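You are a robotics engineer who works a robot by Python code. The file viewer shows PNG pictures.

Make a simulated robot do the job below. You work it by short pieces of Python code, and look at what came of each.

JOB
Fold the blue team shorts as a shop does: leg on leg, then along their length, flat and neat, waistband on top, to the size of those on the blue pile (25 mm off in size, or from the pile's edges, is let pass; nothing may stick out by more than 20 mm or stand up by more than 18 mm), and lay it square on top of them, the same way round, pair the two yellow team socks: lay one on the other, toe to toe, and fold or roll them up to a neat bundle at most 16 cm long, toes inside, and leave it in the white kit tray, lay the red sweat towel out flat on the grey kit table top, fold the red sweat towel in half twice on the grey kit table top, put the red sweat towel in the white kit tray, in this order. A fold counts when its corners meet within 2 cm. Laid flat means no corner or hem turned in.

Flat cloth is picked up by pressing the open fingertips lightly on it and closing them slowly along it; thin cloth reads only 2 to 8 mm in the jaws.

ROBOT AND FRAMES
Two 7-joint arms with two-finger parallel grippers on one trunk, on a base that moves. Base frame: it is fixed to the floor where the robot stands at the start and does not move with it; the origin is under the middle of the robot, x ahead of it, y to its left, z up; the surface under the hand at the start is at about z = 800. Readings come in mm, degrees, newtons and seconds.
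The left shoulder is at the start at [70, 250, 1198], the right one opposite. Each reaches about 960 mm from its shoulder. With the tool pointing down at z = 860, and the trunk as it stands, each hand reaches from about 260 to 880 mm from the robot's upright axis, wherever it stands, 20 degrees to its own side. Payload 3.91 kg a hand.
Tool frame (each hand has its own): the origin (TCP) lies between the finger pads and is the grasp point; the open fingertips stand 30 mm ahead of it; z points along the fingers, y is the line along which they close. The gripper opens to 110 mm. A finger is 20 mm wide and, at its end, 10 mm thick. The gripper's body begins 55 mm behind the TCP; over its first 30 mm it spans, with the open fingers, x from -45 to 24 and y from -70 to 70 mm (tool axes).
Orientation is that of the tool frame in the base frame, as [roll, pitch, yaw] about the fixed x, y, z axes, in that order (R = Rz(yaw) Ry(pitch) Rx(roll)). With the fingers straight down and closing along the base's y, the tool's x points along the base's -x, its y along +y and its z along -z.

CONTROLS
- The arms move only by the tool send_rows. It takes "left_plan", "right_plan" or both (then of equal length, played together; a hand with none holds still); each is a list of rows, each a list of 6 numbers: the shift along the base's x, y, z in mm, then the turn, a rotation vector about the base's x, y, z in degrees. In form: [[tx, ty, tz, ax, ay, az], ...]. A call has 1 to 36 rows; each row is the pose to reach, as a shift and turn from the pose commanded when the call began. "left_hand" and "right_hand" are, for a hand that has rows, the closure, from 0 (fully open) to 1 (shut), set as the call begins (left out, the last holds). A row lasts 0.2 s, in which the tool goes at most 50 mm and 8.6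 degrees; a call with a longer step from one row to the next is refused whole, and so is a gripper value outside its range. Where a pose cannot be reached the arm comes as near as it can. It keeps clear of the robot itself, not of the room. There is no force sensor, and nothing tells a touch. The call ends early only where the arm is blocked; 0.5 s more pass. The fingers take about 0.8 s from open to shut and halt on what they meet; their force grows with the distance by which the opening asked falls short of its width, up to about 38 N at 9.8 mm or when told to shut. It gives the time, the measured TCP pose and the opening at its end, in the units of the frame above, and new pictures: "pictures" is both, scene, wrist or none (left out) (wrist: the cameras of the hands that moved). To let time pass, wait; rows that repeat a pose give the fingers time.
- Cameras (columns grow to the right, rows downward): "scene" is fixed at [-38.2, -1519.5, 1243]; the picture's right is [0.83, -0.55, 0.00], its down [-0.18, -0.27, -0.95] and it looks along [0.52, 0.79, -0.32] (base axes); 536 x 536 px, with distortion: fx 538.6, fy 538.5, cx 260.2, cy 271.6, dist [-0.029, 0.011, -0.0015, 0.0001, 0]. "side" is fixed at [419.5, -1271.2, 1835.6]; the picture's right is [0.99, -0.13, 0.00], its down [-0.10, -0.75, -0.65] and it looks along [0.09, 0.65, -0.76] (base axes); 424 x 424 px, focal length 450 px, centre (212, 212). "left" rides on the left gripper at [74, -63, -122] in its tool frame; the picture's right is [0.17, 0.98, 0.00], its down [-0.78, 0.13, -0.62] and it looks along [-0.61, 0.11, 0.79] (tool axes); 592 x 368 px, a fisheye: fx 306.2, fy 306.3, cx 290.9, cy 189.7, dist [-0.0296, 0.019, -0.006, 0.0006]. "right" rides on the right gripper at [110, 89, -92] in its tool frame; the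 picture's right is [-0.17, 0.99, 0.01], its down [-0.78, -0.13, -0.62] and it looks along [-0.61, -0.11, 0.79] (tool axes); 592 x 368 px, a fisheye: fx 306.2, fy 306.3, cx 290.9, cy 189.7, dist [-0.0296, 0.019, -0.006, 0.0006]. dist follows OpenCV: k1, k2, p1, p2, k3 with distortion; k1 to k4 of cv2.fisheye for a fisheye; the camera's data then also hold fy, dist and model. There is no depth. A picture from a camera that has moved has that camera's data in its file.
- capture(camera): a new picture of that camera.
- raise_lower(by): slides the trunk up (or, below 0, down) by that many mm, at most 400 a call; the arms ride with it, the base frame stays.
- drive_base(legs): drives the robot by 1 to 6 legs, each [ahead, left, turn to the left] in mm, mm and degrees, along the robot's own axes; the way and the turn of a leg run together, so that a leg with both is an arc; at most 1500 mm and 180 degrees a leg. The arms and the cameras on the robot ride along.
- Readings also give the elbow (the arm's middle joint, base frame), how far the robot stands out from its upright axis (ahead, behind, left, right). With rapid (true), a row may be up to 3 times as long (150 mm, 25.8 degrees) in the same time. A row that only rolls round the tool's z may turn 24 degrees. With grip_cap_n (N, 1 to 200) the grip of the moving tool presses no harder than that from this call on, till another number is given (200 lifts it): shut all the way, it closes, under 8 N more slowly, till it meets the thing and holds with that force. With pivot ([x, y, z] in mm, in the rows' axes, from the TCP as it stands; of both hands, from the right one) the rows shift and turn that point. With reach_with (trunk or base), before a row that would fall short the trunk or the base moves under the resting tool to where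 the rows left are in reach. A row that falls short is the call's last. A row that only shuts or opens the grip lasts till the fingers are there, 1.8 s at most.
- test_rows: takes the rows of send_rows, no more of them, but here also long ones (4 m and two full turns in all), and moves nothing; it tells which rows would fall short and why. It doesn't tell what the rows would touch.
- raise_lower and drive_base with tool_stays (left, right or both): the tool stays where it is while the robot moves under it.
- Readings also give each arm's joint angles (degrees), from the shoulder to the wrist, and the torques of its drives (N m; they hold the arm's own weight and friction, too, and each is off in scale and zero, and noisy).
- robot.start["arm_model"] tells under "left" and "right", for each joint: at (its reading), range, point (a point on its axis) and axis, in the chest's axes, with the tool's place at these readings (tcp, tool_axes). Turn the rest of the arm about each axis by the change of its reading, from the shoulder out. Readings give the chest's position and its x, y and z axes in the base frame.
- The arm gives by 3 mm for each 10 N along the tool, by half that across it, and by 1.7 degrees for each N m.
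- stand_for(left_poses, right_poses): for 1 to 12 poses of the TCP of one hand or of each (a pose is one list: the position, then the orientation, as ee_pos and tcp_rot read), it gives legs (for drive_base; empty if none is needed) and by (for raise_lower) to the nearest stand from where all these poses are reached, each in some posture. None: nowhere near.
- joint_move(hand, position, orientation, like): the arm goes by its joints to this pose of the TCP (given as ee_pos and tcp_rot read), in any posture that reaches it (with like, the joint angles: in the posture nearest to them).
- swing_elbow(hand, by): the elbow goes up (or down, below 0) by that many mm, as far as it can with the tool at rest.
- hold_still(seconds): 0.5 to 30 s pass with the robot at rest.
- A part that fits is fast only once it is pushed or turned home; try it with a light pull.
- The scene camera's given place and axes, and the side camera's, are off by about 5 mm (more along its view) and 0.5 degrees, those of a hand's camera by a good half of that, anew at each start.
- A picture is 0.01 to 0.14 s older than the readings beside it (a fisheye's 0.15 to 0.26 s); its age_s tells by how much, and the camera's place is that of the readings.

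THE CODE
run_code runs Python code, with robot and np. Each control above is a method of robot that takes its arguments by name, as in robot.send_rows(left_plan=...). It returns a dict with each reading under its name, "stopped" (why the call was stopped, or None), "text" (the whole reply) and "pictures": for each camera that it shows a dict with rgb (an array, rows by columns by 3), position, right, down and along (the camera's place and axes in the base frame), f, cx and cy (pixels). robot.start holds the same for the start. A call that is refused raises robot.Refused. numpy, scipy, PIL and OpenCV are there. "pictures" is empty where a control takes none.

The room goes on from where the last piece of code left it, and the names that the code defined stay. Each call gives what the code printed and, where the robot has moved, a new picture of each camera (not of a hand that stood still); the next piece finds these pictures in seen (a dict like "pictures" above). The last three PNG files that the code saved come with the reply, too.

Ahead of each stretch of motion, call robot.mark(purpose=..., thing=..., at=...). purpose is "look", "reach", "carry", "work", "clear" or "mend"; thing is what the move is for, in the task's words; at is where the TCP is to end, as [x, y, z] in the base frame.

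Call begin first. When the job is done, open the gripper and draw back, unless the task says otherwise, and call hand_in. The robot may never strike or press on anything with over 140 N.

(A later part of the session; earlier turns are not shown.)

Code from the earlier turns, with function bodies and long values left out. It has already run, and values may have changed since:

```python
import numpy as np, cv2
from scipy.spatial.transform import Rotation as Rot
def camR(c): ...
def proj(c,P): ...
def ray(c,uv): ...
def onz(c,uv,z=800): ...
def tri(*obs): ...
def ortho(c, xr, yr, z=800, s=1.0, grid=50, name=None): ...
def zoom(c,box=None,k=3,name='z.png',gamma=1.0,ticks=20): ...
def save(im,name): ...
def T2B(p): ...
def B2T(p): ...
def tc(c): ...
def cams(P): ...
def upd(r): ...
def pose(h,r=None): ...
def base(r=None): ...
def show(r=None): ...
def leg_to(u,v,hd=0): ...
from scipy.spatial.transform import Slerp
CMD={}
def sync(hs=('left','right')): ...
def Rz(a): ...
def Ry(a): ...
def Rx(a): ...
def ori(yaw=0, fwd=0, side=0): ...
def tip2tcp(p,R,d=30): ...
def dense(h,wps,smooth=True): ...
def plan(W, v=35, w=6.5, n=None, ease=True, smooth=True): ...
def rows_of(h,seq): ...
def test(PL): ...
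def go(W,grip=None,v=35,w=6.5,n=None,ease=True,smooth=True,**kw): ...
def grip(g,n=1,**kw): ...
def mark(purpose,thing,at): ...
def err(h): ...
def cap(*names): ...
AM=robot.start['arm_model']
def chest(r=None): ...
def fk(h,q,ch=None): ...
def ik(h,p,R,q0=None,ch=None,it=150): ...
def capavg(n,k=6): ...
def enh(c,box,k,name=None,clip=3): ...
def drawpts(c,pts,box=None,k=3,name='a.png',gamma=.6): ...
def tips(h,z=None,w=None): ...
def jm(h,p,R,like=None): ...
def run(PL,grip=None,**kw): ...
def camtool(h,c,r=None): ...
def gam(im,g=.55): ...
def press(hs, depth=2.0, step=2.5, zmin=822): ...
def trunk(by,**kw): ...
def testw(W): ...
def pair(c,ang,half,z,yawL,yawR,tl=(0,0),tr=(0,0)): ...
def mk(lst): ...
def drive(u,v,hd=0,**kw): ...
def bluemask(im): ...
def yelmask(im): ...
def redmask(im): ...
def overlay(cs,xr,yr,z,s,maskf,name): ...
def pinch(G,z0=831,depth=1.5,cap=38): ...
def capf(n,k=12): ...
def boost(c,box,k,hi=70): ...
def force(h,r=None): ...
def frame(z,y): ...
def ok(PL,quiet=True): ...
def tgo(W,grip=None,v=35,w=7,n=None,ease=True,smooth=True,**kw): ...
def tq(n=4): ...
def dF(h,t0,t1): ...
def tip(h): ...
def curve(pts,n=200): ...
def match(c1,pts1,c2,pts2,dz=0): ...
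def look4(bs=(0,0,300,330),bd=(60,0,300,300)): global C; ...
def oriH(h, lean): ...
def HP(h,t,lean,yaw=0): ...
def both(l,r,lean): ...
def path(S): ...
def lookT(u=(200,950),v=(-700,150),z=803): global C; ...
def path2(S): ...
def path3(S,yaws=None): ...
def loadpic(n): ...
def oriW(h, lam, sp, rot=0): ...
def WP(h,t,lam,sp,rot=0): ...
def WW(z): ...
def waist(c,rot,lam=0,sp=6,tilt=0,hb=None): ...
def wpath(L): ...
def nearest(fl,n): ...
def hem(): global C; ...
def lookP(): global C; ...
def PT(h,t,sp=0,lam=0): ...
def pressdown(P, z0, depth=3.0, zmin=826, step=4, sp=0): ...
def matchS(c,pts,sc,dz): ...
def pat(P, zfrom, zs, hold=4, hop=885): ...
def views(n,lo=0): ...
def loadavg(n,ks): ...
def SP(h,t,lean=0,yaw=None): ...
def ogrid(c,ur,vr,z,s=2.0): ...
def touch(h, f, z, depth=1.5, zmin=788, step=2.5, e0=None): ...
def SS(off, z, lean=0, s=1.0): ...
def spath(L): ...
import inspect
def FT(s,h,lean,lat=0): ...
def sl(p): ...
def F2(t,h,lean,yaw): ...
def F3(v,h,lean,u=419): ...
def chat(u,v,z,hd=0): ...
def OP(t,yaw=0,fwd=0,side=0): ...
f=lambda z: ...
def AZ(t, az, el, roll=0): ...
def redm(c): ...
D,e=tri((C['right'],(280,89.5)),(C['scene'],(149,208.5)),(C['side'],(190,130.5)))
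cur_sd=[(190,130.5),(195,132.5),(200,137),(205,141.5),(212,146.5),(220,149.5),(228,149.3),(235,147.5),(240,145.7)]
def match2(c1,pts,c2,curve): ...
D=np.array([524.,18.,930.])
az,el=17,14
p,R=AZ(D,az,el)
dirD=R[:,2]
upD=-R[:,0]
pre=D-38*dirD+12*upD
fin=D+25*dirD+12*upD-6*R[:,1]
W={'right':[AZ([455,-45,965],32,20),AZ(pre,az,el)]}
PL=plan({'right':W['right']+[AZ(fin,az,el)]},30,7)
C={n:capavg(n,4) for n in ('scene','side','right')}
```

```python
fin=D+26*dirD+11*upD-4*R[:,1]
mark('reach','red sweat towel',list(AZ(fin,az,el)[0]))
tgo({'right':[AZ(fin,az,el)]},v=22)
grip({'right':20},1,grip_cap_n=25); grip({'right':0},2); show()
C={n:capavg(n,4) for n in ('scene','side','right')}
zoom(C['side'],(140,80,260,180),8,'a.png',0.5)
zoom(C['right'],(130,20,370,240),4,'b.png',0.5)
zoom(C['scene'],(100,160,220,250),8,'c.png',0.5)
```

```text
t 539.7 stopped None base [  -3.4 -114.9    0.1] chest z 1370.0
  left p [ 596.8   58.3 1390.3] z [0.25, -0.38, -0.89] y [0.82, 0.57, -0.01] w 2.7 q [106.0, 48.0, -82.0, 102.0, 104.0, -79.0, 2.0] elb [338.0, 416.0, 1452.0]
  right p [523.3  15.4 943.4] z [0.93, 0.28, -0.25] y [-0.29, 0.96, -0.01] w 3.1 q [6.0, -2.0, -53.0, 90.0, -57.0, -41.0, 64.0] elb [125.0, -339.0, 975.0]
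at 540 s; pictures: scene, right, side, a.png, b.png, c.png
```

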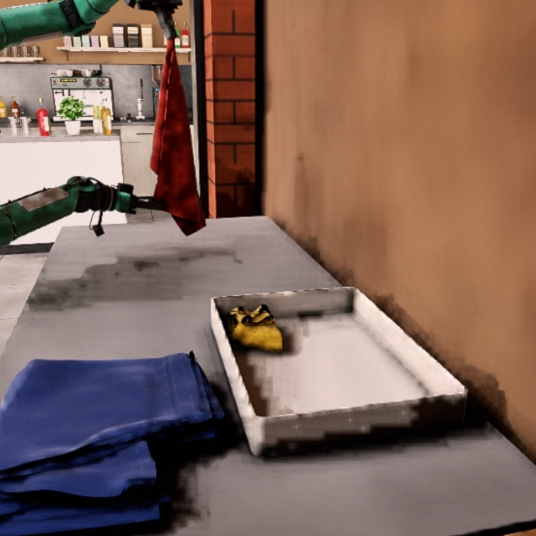

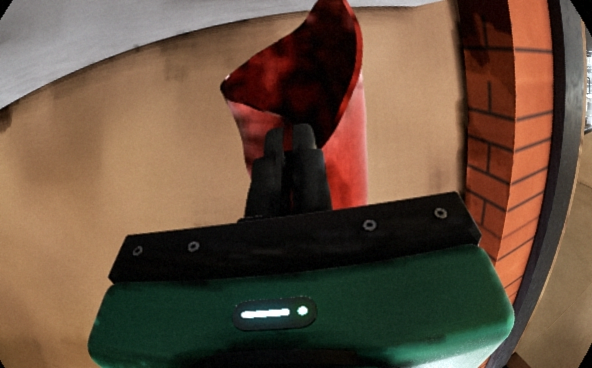

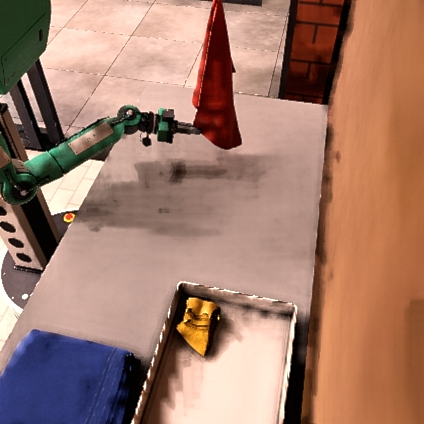

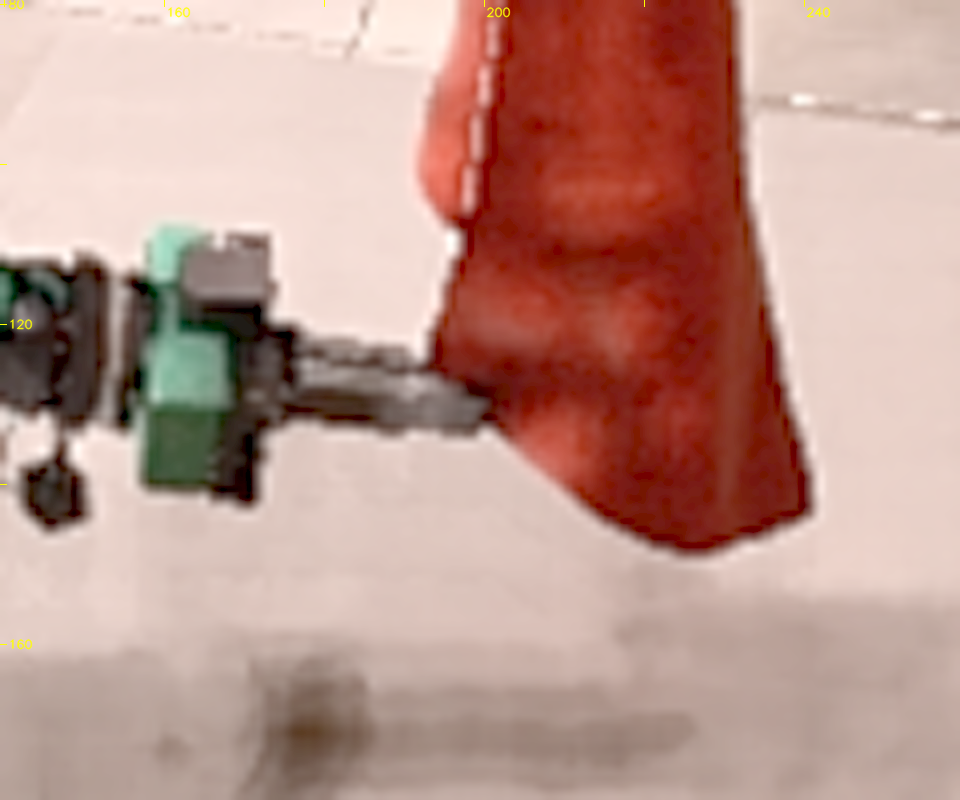

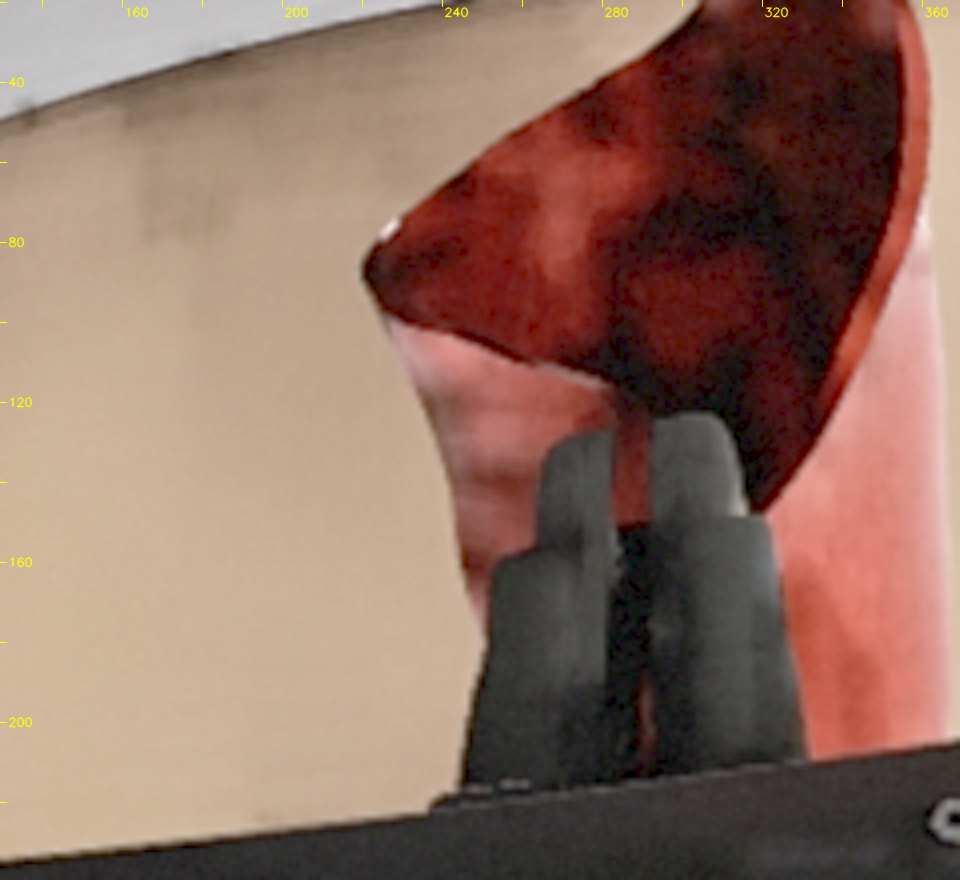

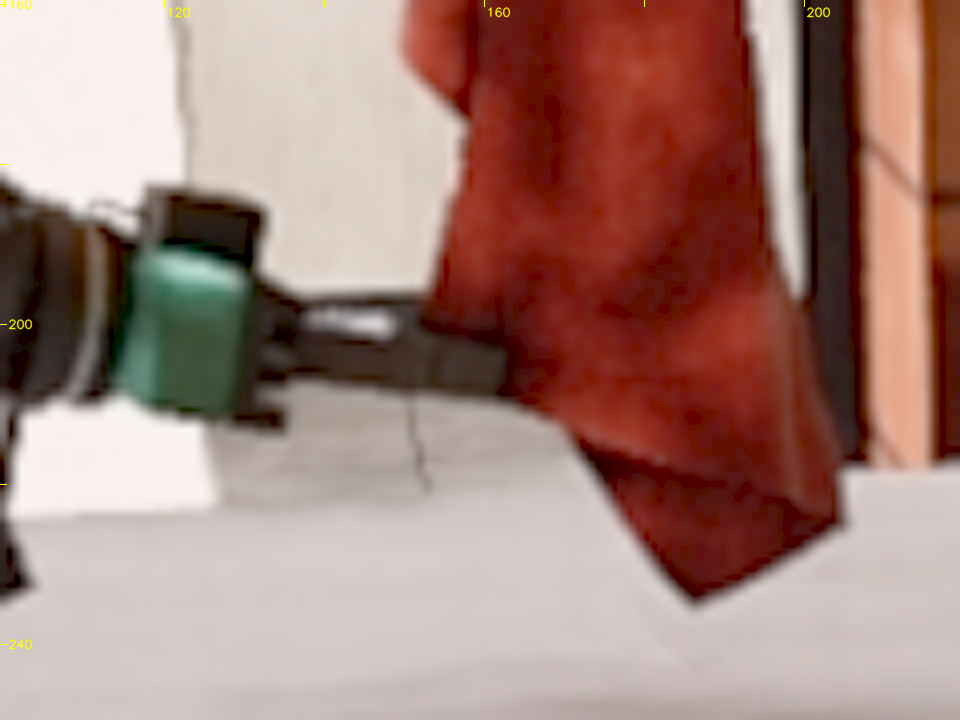

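```python
tl=tip('left').copy(); tr=tip('right').copy(); print(tl,tr,np.linalg.norm(tl-tr))
def OR(t,R): return (tip2tcp(np.array(t,float),R),R)
vc=-195
S=[([608,60,1372],[560,-90,1010],(-62,27),(35,62)),
   ([640,50,1340],[615,-255,1085],(-72,28),(55,42)),
   ([680,25,1230],[678,-365,1130],(-82,28),(75,22)),
   ([700,vc+208,1135],[705,vc-208,1125],(-90,28),(90,8))]
W={'left':[],'right':[]}
for i,(l,r,ol,orr) in enumerate(S):
    le=-3.5*(i+1)
    W['left'].append(OR(l,Ry(le)@ori(*ol))); W['right'].append(OR(r,Ry(le*(i>1))@ori(*orr))); print(round(np.linalg.norm(np.subtract(l,r))),end=' ')
PL=plan(W,32,6.5); print(len(PL['left']),ok(PL))
d=[np.linalg.norm((a[0]+30*a[1][:,2])-(b[0]+30*b[1][:,2])) for a,b in zip(PL['left'],PL['right'])]; print(np.round(d))
```

```text
[ 605.   45. 1362.] [551.8  22.3 934.4] 431.50441627666385
395 398 403 416 20 True
[427. 418. 409. 402. 396. 393. 391. 390. 391. 393. 396. 400. 399. 398. 399. 402. 407. 412. 415. 416.]
at 540 s; pictures: scene, side
```

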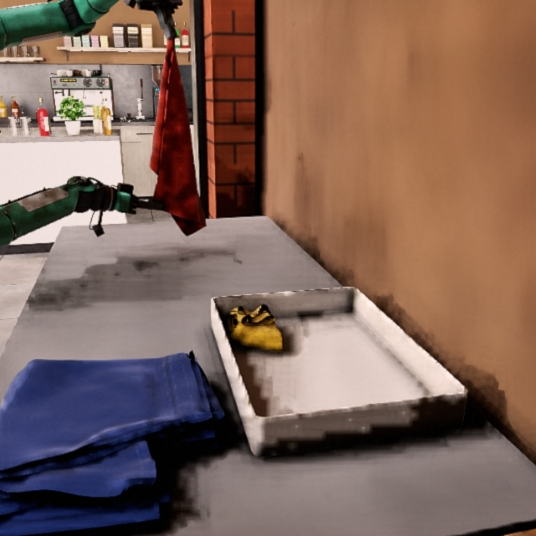

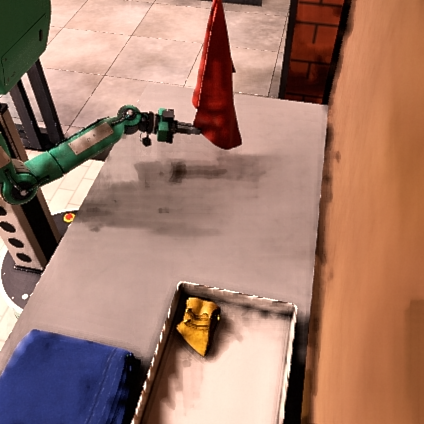

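```python
mark('work','red sweat towel',[700,vc,1160])
run(PL); show()
C={n:capavg(n,4) for n in ('scene','side','left','right')}
zoom(C['side'],(170,30,350,260),4.2,'a.png',0.5)
zoom(C['scene'],(130,50,330,330),3.5,'b.png',0.5)
save(np.vstack([gam(C['left']['rgb'],0.5),gam(C['right']['rgb'],0.5)]),'c.png')
```

```text
t 545.1 stopped None base [  -3.4 -114.9    0.1] chest z 1370.8
  left p [ 694.1   28.  1162.8] z [0.21, -0.47, -0.86] y [0.97, -0.0, 0.24] w 3.1 q [84.0, 40.0, -88.0, 88.0, 96.0, -59.0, -49.0] elb [383.0, 375.0, 1341.0]
  right p [ 697.4 -406.  1155.1] z [0.24, 0.14, -0.96] y [-0.97, -0.0, -0.24] w 3.1 q [72.0, 46.0, -67.0, 88.0, 74.0, -83.0, -53.0] elb [346.0, -642.0, 1287.0]
at 545 s; pictures: scene, right, left, side, a.png, b.png, c.png
```

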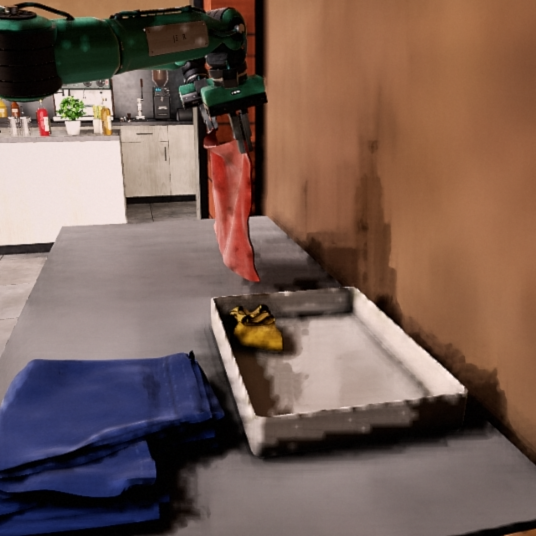

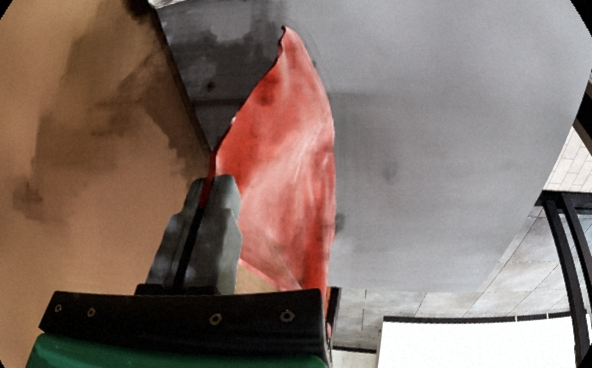

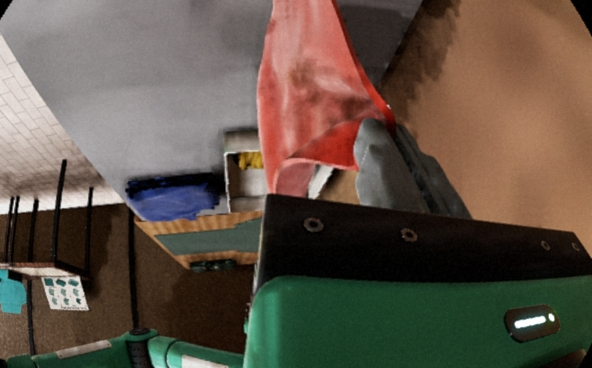

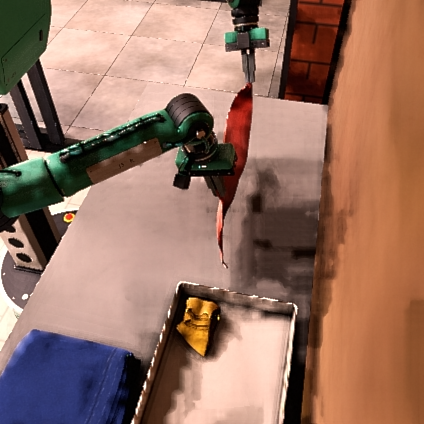

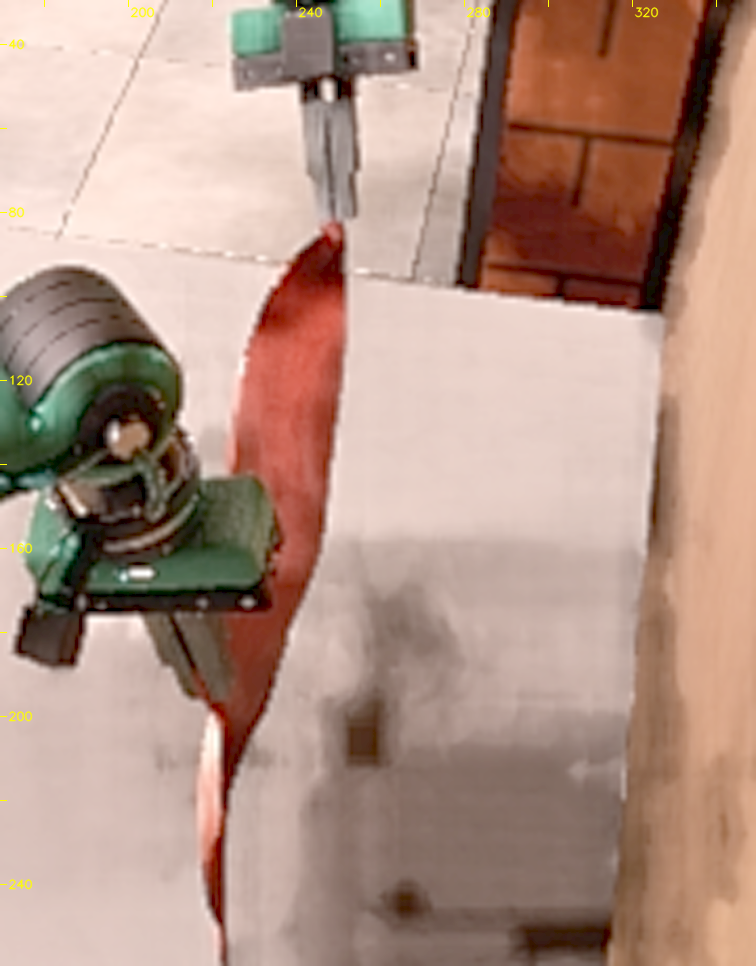

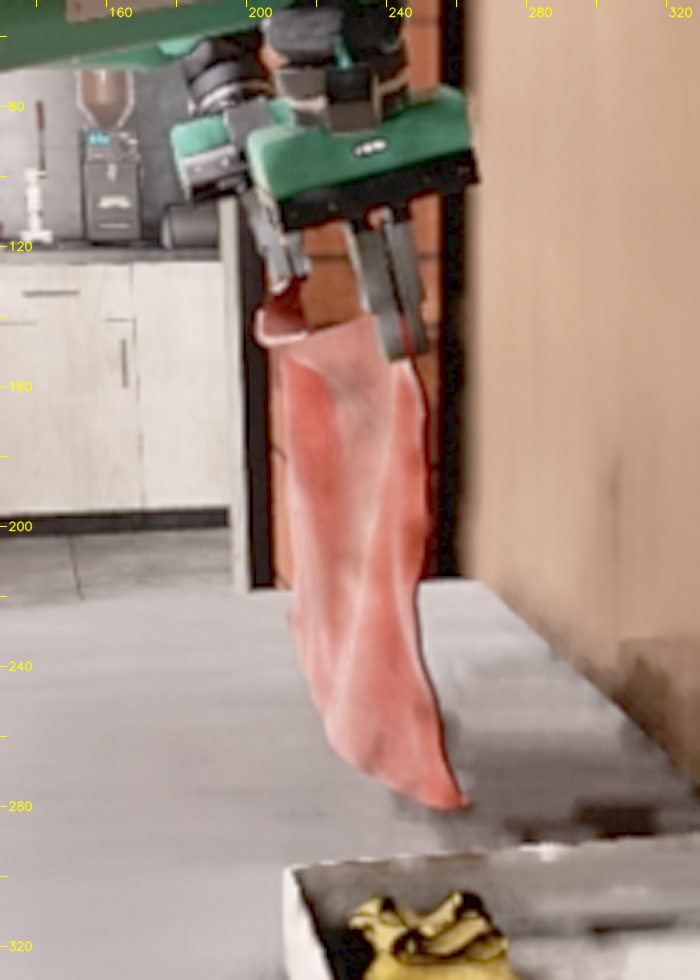

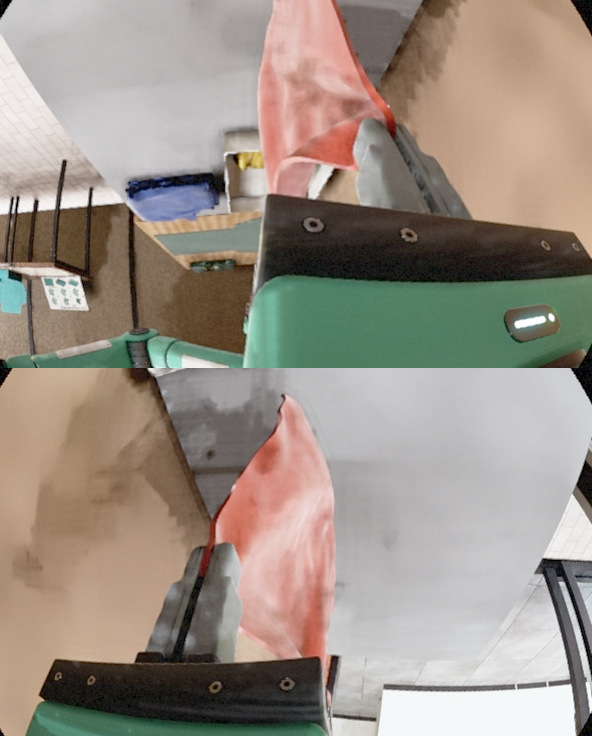

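```python
Cc,e=tri((C['scene'],(262,279.5)),(C['right'],(284.5,26.5))); print(Cc,e,np.linalg.norm(Cc-tip('right'))+28)
def LAY(u,z,S,lean,k):
    # k: 0 hanging form of the left hand, 1 laid form
    Rl0=Ry(lean)@ori(-90,28); Rl1=Rz(-32)@oriH('left',lean)
    Rl=Slerp([0,1],Rot.from_matrix(np.array([Rl0,Rl1])))(k).as_matrix()
    Rr=Ry(lean)@ori(90,8*(1-k))
    return OR([u-11*k,vc+S/2,z+10*(1-k)],Rl),OR([u,vc-S/2,z],Rr)
S=[(700,1085,426,-16,0),(660,1030,428,-20,0.1),(570,945,429,-27,0.35),(470,870,429,-34,0.7),(400,830,429,-38,0.95),(350,816,429,-40,1)]
W={'left':[],'right':[]}
for s in S:
    l,r=LAY(*s); W['left'].append(l); W['right'].append(r)
PL=plan(W,26,6); print(len(PL['left']),ok(PL))
for h in W:
    q,e,a,pts=ik(h,*W[h][-1]); print(h,q.round(),e)
    p,R=W[h][-1]; print('cam',p+R@np.array([74,-63,-122.] if h=='left' else [110,89,-92.]))
```

```text
[ 728.2 -419.9  870.5] [5.4, 5.4] 284.11345142338774
22 True
left [ 17.  51. -85. 121. -16. -49. -23.] 2.370488135399608e-13
cam [254.4 159.6 891.9]
right [  8.  62. -76. 121. -23. -58.   6.] 3.8131724593878115e-13
cam [ 203.4 -519.5  852.2]
at 548 s; pictures: scene, side
```

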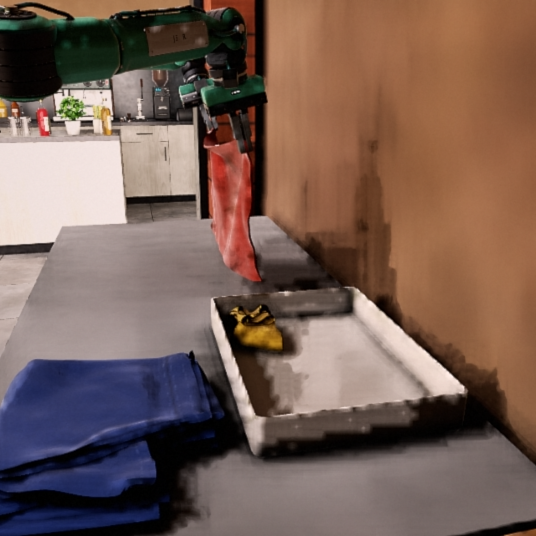

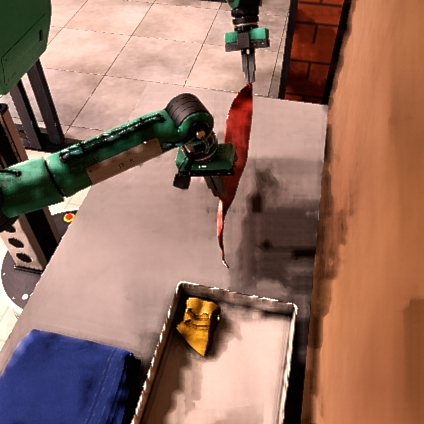

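```python
S=[(696,1090,426,-16,0),(652,1048,428,-20,0.1),(560,965,429,-27,0.35),(465,885,429,-34,0.7),(398,836,429,-38,0.95),(352,818,429,-40,1)]
W={'left':[],'right':[]}
for s in S:
    l,r=LAY(*s); W['left'].append(l); W['right'].append(r)
mark('work','red sweat towel',[333,vc,841])
t0=tq()
tgo(W,v=26,w=6); show(); print(err('left'),err('right'))
C={n:capavg(n,4) for n in ('scene','side','left','right')}
save(gam(ortho(C['side'],(240,720),(-500,110),z=804,s=1.6,grid=50),0.6),'a.png')
zoom(C['scene'],(0,180,260,340),3.8,'b.png',0.5)
save(np.vstack([gam(C['left']['rgb'],0.5),gam(C['right']['rgb'],0.5)]),'c.png')
```

```text
t 553.1 stopped None base [  -3.4 -114.9    0.1] chest z 1370.0
  left p [324.6  30.7 842.8] z [0.54, -0.34, -0.77] y [0.66, -0.4, 0.64] w 2.7 q [33.0, 51.0, -103.0, 121.0, -18.0, -52.0, -11.0] elb [207.0, 433.0, 1145.0]
  right p [ 331.8 -407.4  843. ] z [0.64, -0.0, -0.77] y [-0.77, -0.0, -0.64] w 3.1 q [13.0, 63.0, -81.0, 122.0, -22.0, -60.0, 7.0] elb [116.0, -714.0, 1176.0]
[-0.   1.   1.8] [-0.9  2.1  2. ]
at 553 s; pictures: scene, right, left, side, a.png, b.png, c.png
```

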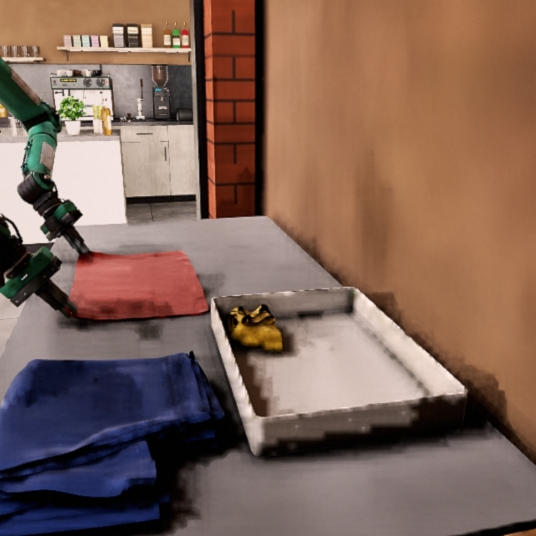

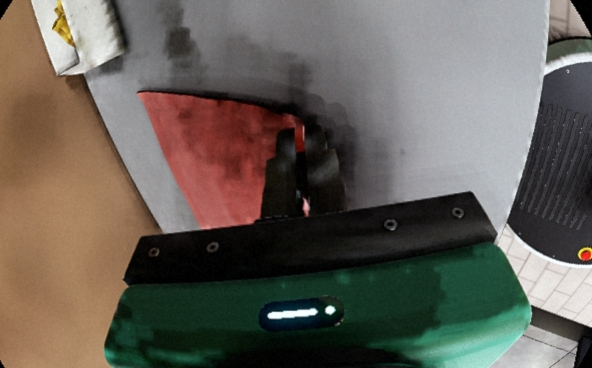

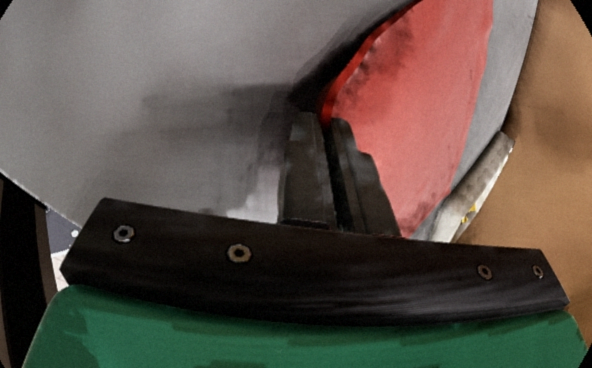

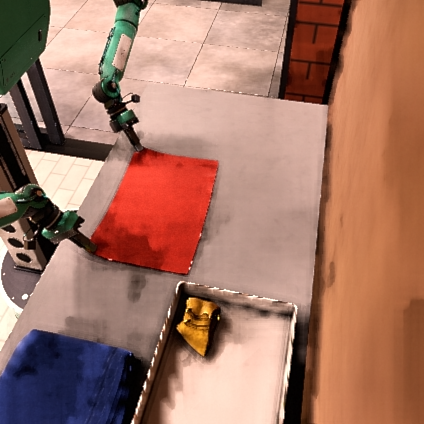

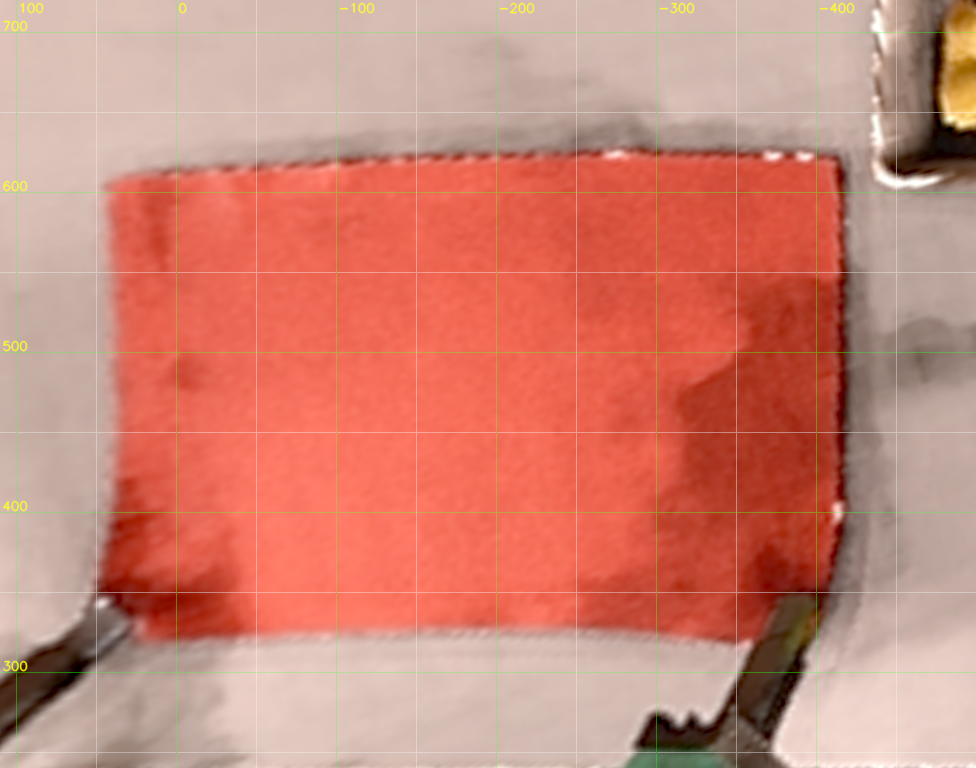

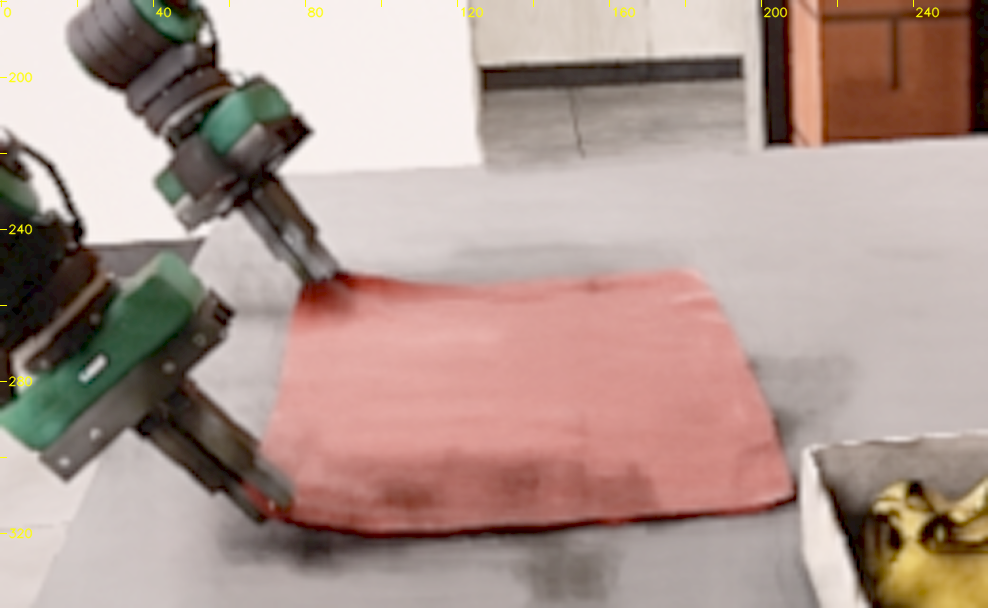

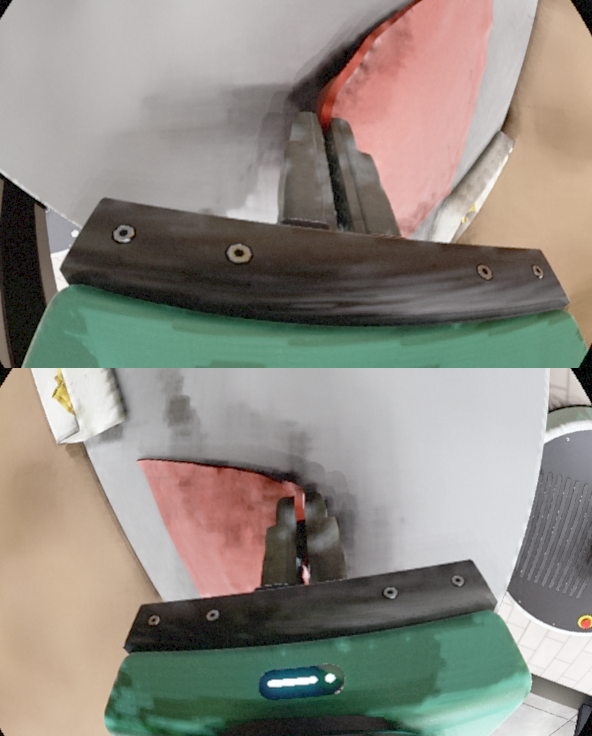

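```python
def FP(t,lean,fwd=0,yaw=0):
    # closing along v; lean>0: fingers point toward +v
    R=Rx(lean)@ori(yaw,fwd); return OR(t,R)
print(FP([0,0,0],30)[1][:,2])
def marg(h,q):
    rg=np.array(AM[h]['range']); m=np.minimum(q-rg[:,0],rg[:,1]-q); m[3]=min(q[3]-20,144-q[3]); return m.min(),int(m.argmin())+1
seeds={'left':[80,20,-100,95,75,-75,60],'right':[75,20,-100,110,65,-75,60]}
def ev(h,pose_,ch):
    q,e,a,pts=ik(h,*pose_,q0=seeds[h],ch=ch,it=80); m,j=marg(h,q)
    return (m if e<1 and a<1 else -e-a),j,q,pts
ue=300
K={'left':[FP([ue+279,23,802],-4,5),FP([ue+279,-190,1015],15,8),FP([ue+279,-395,822],36,10)],
   'right':[FP([ue+18,23,802],-4),FP([ue+18,-190,1015],15),FP([ue+18,-395,822],36)]}
for bu,bv,hd,cz in [(-3,-115,0,1370),(-3,-115,0,1280),(-3,-160,0,1280),(-3,-200,0,1280),(-3,-200,-15,1280),(-3,-150,-15,1280),(-3,-100,-25,1280),(-3,-330,0,1300),(-3,-330,0,1370),(-3,-380,0,1370)]:
    ch=chat(bu,bv,cz,hd); out=[]
    for i in range(3):
        for h in K:
            m,j,q,pts=ev(h,K[h][i],ch); out.append('%s%d:%4.0f(j%d)'%(h[0],i,m,j))
    print((bu,bv,hd,cz),' '.join(out))
```

```text
[ 0.   0.5 -0.9]
(-3, -115, 0, 1370) l0:  52(j2) r0:  20(j2) l1:  20(j2) r1:   6(j4) l2:-373(j4) r2:  35(j4)
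(-3, -115, 0, 1280) l0:  46(j6) r0:  19(j2) l1:  21(j2) r1:   1(j4) l2:-378(j4) r2:  23(j4)
(-3, -160, 0, 1280) l0:  48(j6) r0:  13(j2) l1:  27(j6) r1:   5(j4) l2:-358(j4) r2:  20(j4)
(-3, -200, 0, 1280) l0:  49(j6) r0:   8(j2) l1:  27(j6) r1:   8(j4) l2:-252(j4) r2:  18(j4)
(-3, -200, -15, 1280) l0:  40(j4) r0: -41(j2) l1:  26(j6) r1:  18(j4) l2:   5(j2) r2:  26(j4)
(-3, -150, -15, 1280) l0:  40(j4) r0:   3(j2) l1:  26(j6) r1:  14(j4) l2:-183(j4) r2:  28(j4)
(-3, -100, -25, 1280) l0:  35(j4) r0:   3(j2) l1:  25(j6) r1:  18(j4) l2: -98(j4) r2:  37(j4)
(-3, -330, 0, 1300) l0:  55(j6) r0:-158(j2) l1:  27(j6) r1:  25(j4) l2:   7(j2) r2:  20(j4)
(-3, -330, 0, 1370) l0:  57(j3) r0:-191(j2) l1:  29(j6) r1:  28(j4) l2:   2(j2) r2:  30(j4)
(-3, -380, 0, 1370) l0:  57(j4) r0:-302(j2) l1:  29(j6) r1:  22(j2) l2:  12(j2) r2:  32(j4)
at 553 s; pictures: none, as the robot has not moved
```

```python
l,r=LAY(328,816,429,-41,1)
mark('work','red sweat towel',[310,vc,839])
tgo({'left':[l],'right':[r]},v=14)
mark('clear','red sweat towel',[270,vc,880])
grip({'left':18,'right':18},2)
def back(pose_,d,dz,lean=None):
    p,R=pose_; hz=np.r_[R[:2,2],0]; hz/=np.linalg.norm(hz); return (p-d*hz+np.array([0,0,dz]),R)
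W={'left':[back(l,22,6),back(l,42,34)],'right':[back(r,26,6),back(r,48,34)]}
tgo(W,v=18); show()
C={n:capavg(n,6) for n in ('scene','side','left','right')}
save(gam(ortho(C['side'],(240,720),(-500,110),z=804,s=1.6,grid=50),0.6),'a.png')
zoom(C['scene'],(30,220,230,340),5,'b.png',0.5)
save(np.vstack([gam(C['left']['rgb'],0.5),gam(C['right']['rgb'],0.5)]),'c.png')
```

```text
t 558.2 stopped None base [  -3.4 -114.9    0.1] chest z 1369.8
  left p [264.3  53.5 874.2] z [0.55, -0.34, -0.76] y [0.65, -0.4, 0.65] w 17.9 q [27.0, 58.0, -104.0, 130.0, -27.0, -56.0, -9.0] elb [164.0, 461.0, 1162.0]
  right p [ 259.6 -408.   874.1] z [0.65, 0.0, -0.76] y [-0.76, -0.0, -0.65] w 17.9 q [4.0, 67.0, -83.0, 130.0, -33.0, -66.0, 12.0] elb [85.0, -728.0, 1197.0]
at 558 s; pictures: scene, right, left, side, a.png, b.png, c.png
```

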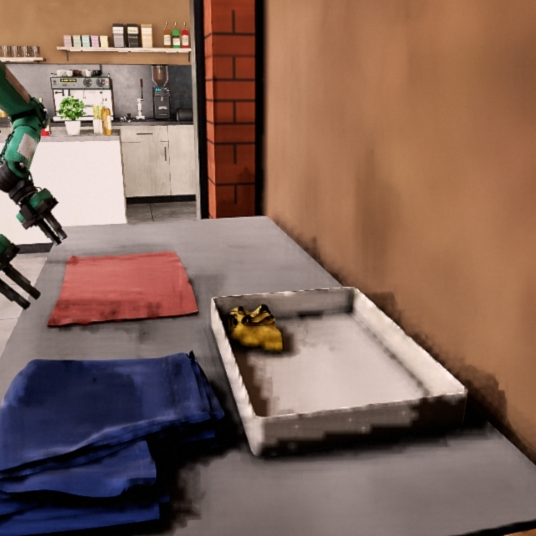

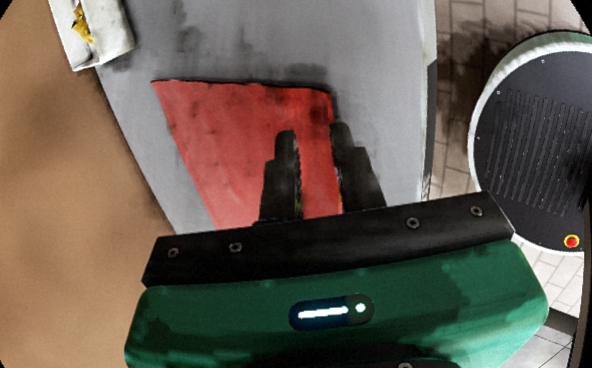

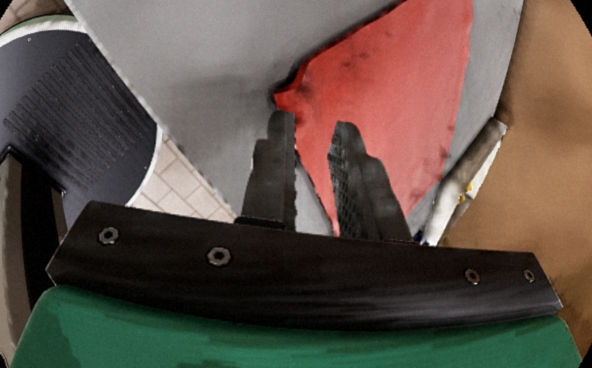

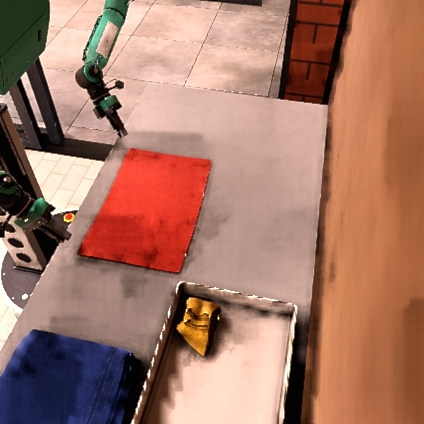

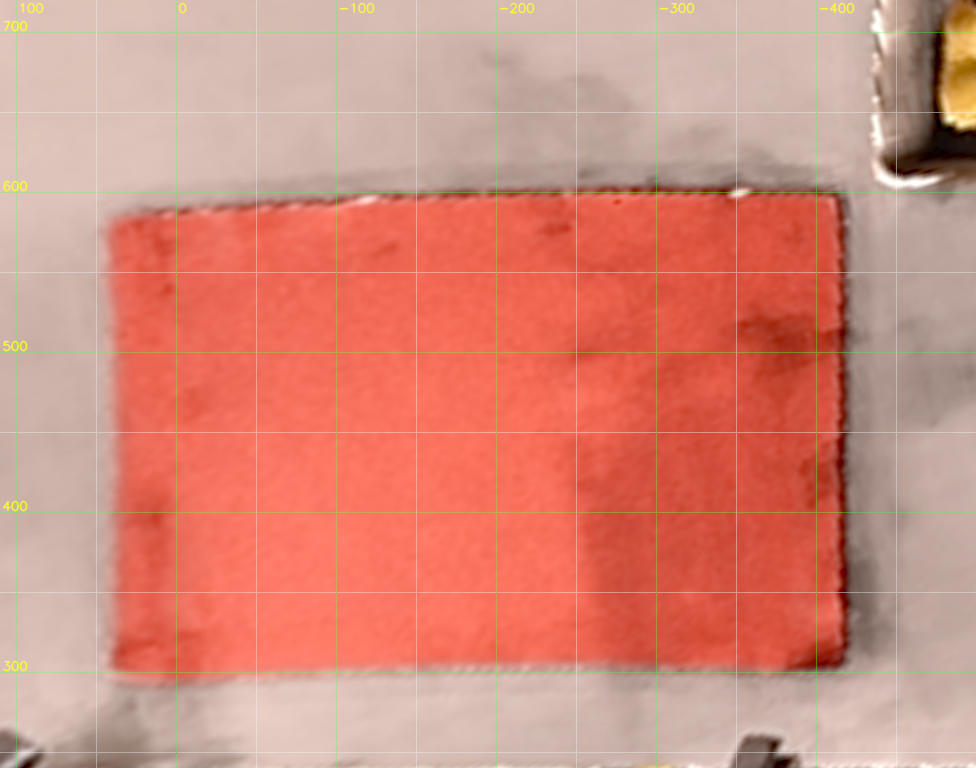

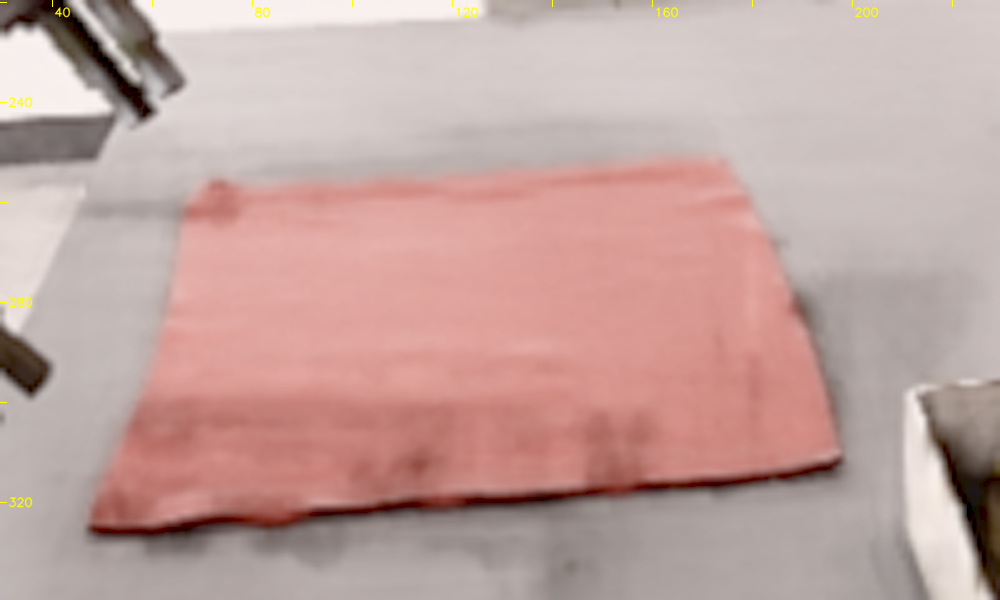

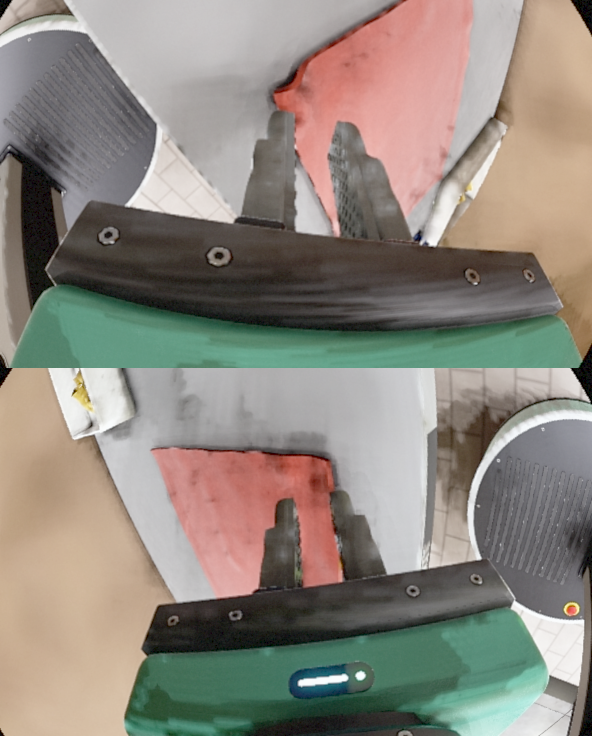

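```python
zoom(C['left'],(250,30,360,140),8,'a.png',0.5)
zoom(C['right'],(270,60,370,150),8,'b.png',0.5)
a=gam(ortho(C['left'],(270,400),(-70,70),z=804,s=4,grid=20),0.5); b=gam(ortho(C['right'],(270,400),(-450,-310),z=804,s=4,grid=20),0.5)
save(np.hstack([a,b]),'c.png')
```

```text
at 558 s; pictures: a.png, b.png, c.png
```

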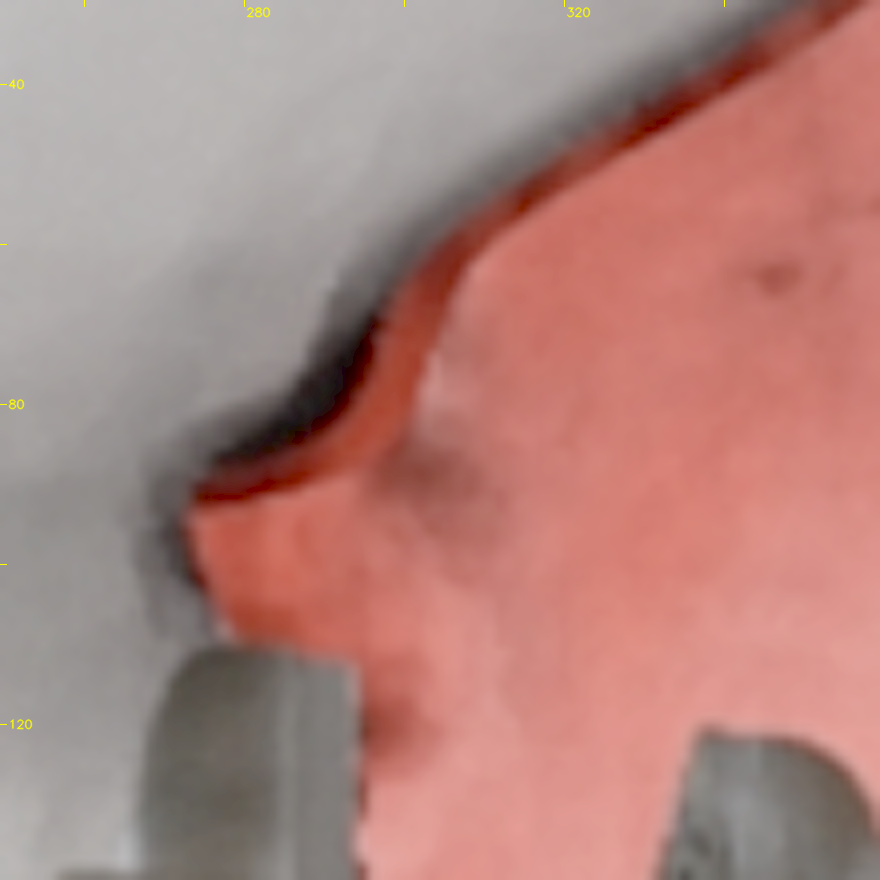

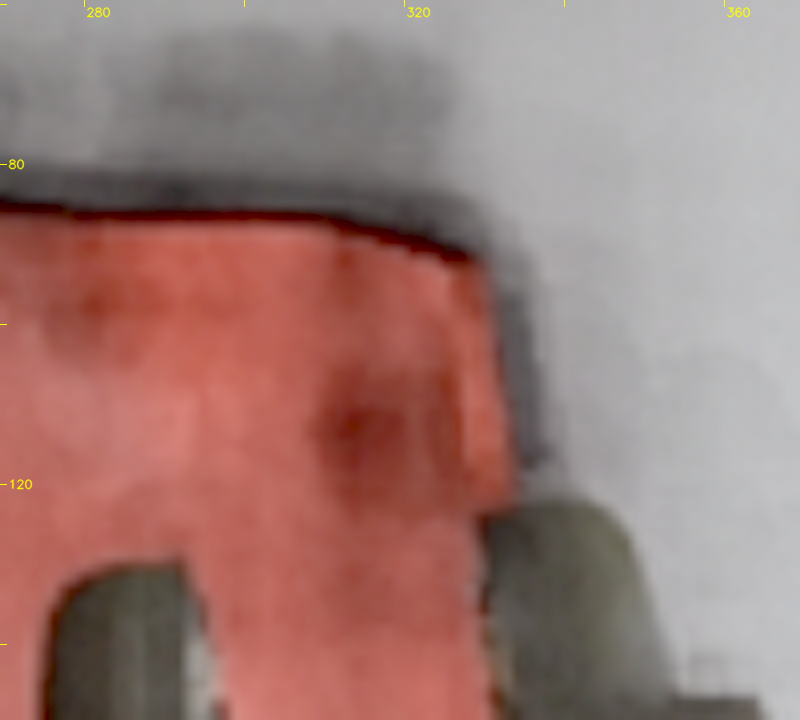

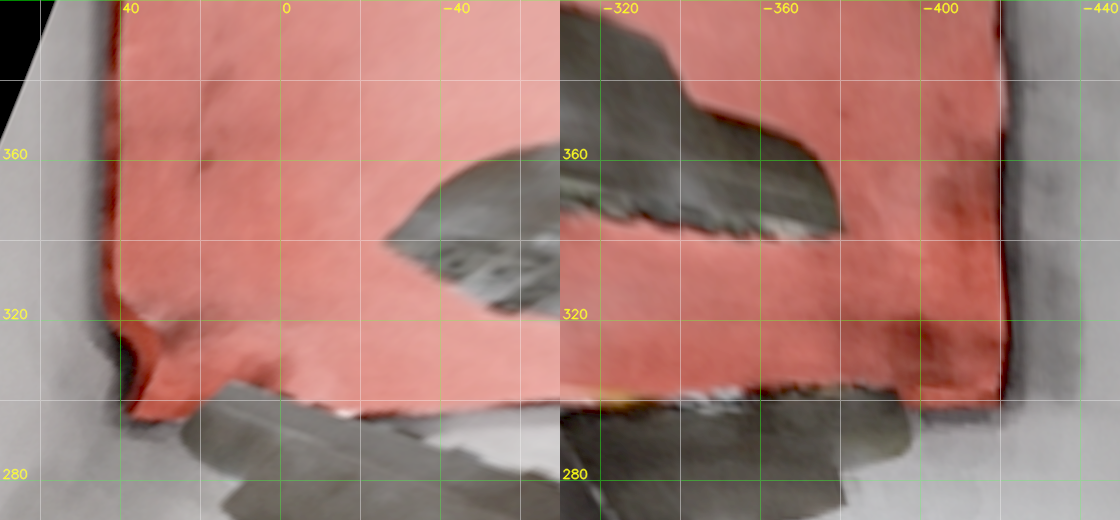

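```python
gR=np.array([315.,28.]); gL=np.array([567.,31.])
Ra=CMD['left'][1]; Rb=FP([0,0,0],-3,4)[1]; sl_=Slerp([0,1],Rot.from_matrix(np.array([Ra,Rb])))
Rc=CMD['right'][1]; Rd=FP([0,0,0],-3,0)[1]; sr_=Slerp([0,1],Rot.from_matrix(np.array([Rc,Rd])))
W={'left':[OR([380,60,885],sl_(0.33).as_matrix()),OR([500,50,885],sl_(0.7).as_matrix()),OR([gL[0],gL[1],850],Rb)],
   'right':[OR([335,-300,880],sr_(0.33).as_matrix()),OR([345,-120,880],sr_(0.7).as_matrix()),OR([gR[0],gR[1],850],Rd)]}
PL=plan(W,38,7); print(len(PL['left']),ok(PL))
for h in W: 
    for w_ in W[h]:
        q,e,a,pts=ik(h,*w_); print(h,q.round(),round(e,1))
```

```text
20 True
left [ 25.  53. -79. 130.   4. -70.   4.] 0.0
left [ 45.  41. -79. 111.  36. -77.  36.] 0.0
left [ 48.  32. -75.  88.  53. -76.  55.] 0.0
right [  2.  40. -60. 131.  -9. -92.   7.] 0.0
right [ -11.  -10.  -40.  113.  -31. -104.    3.] 0.0
right [ 45.  -2. -95.  92.  45. -93.  97.] 0.0
at 558 s; pictures: scene, side
```

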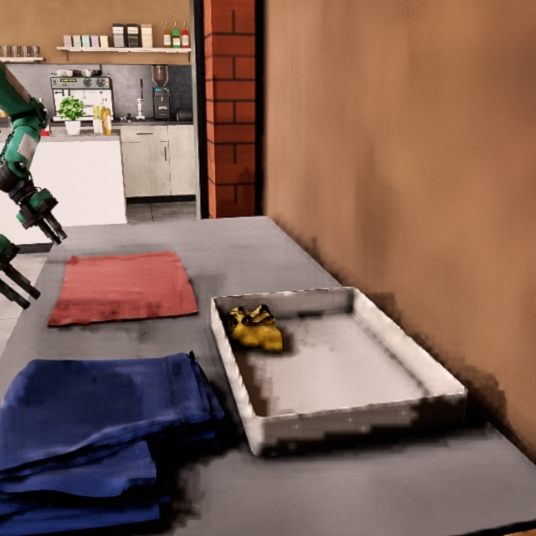

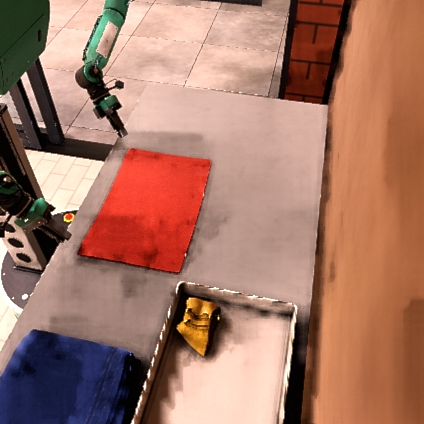

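```python
mark('reach','red sweat towel',[gL[0],gL[1],880])
run(PL,{'left':48,'right':48}); show()
C={n:capavg(n,6) for n in ('scene','side','left','right')}
a=gam(ortho(C['left'],(500,640),(-50,90),z=804,s=3.6,grid=20),0.5); b=gam(ortho(C['right'],(250,390),(-50,90),z=804,s=3.6,grid=20),0.5)
save(np.hstack([a,b]),'a.png')
save(np.vstack([gam(C['left']['rgb'],0.5),gam(C['right']['rgb'],0.5)]),'b.png')
print(tips('left',803),tips('right',803))
```

```text
t 565.0 stopped None base [  -3.4 -114.9    0.1] chest z 1370.8
  left p [565.1  33.1 881.5] z [0.07, -0.06, -1.0] y [-0.0, 1.0, -0.06] w 48.0 q [39.0, 29.0, -61.0, 90.0, 46.0, -83.0, 50.0] elb [297.0, 314.0, 1100.0]
  right p [314.7  31.  881.6] z [0.0, -0.05, -1.0] y [-0.0, 1.0, -0.05] w 48.0 q [34.0, -2.0, -85.0, 93.0, 34.0, -100.0, 89.0] elb [293.0, -329.0, 1043.0]
[[577.3   7.4 803. ]
 [577.1  55.3 803. ]
 [557.3   7.3 803. ]
 [557.2  55.2 803. ]] [[324.8   5.5 803. ]
 [324.6  53.4 803. ]
 [304.8   5.4 803. ]
 [304.6  53.3 803. ]]
at 565 s; pictures: scene, right, left, side, a.png, b.png
```

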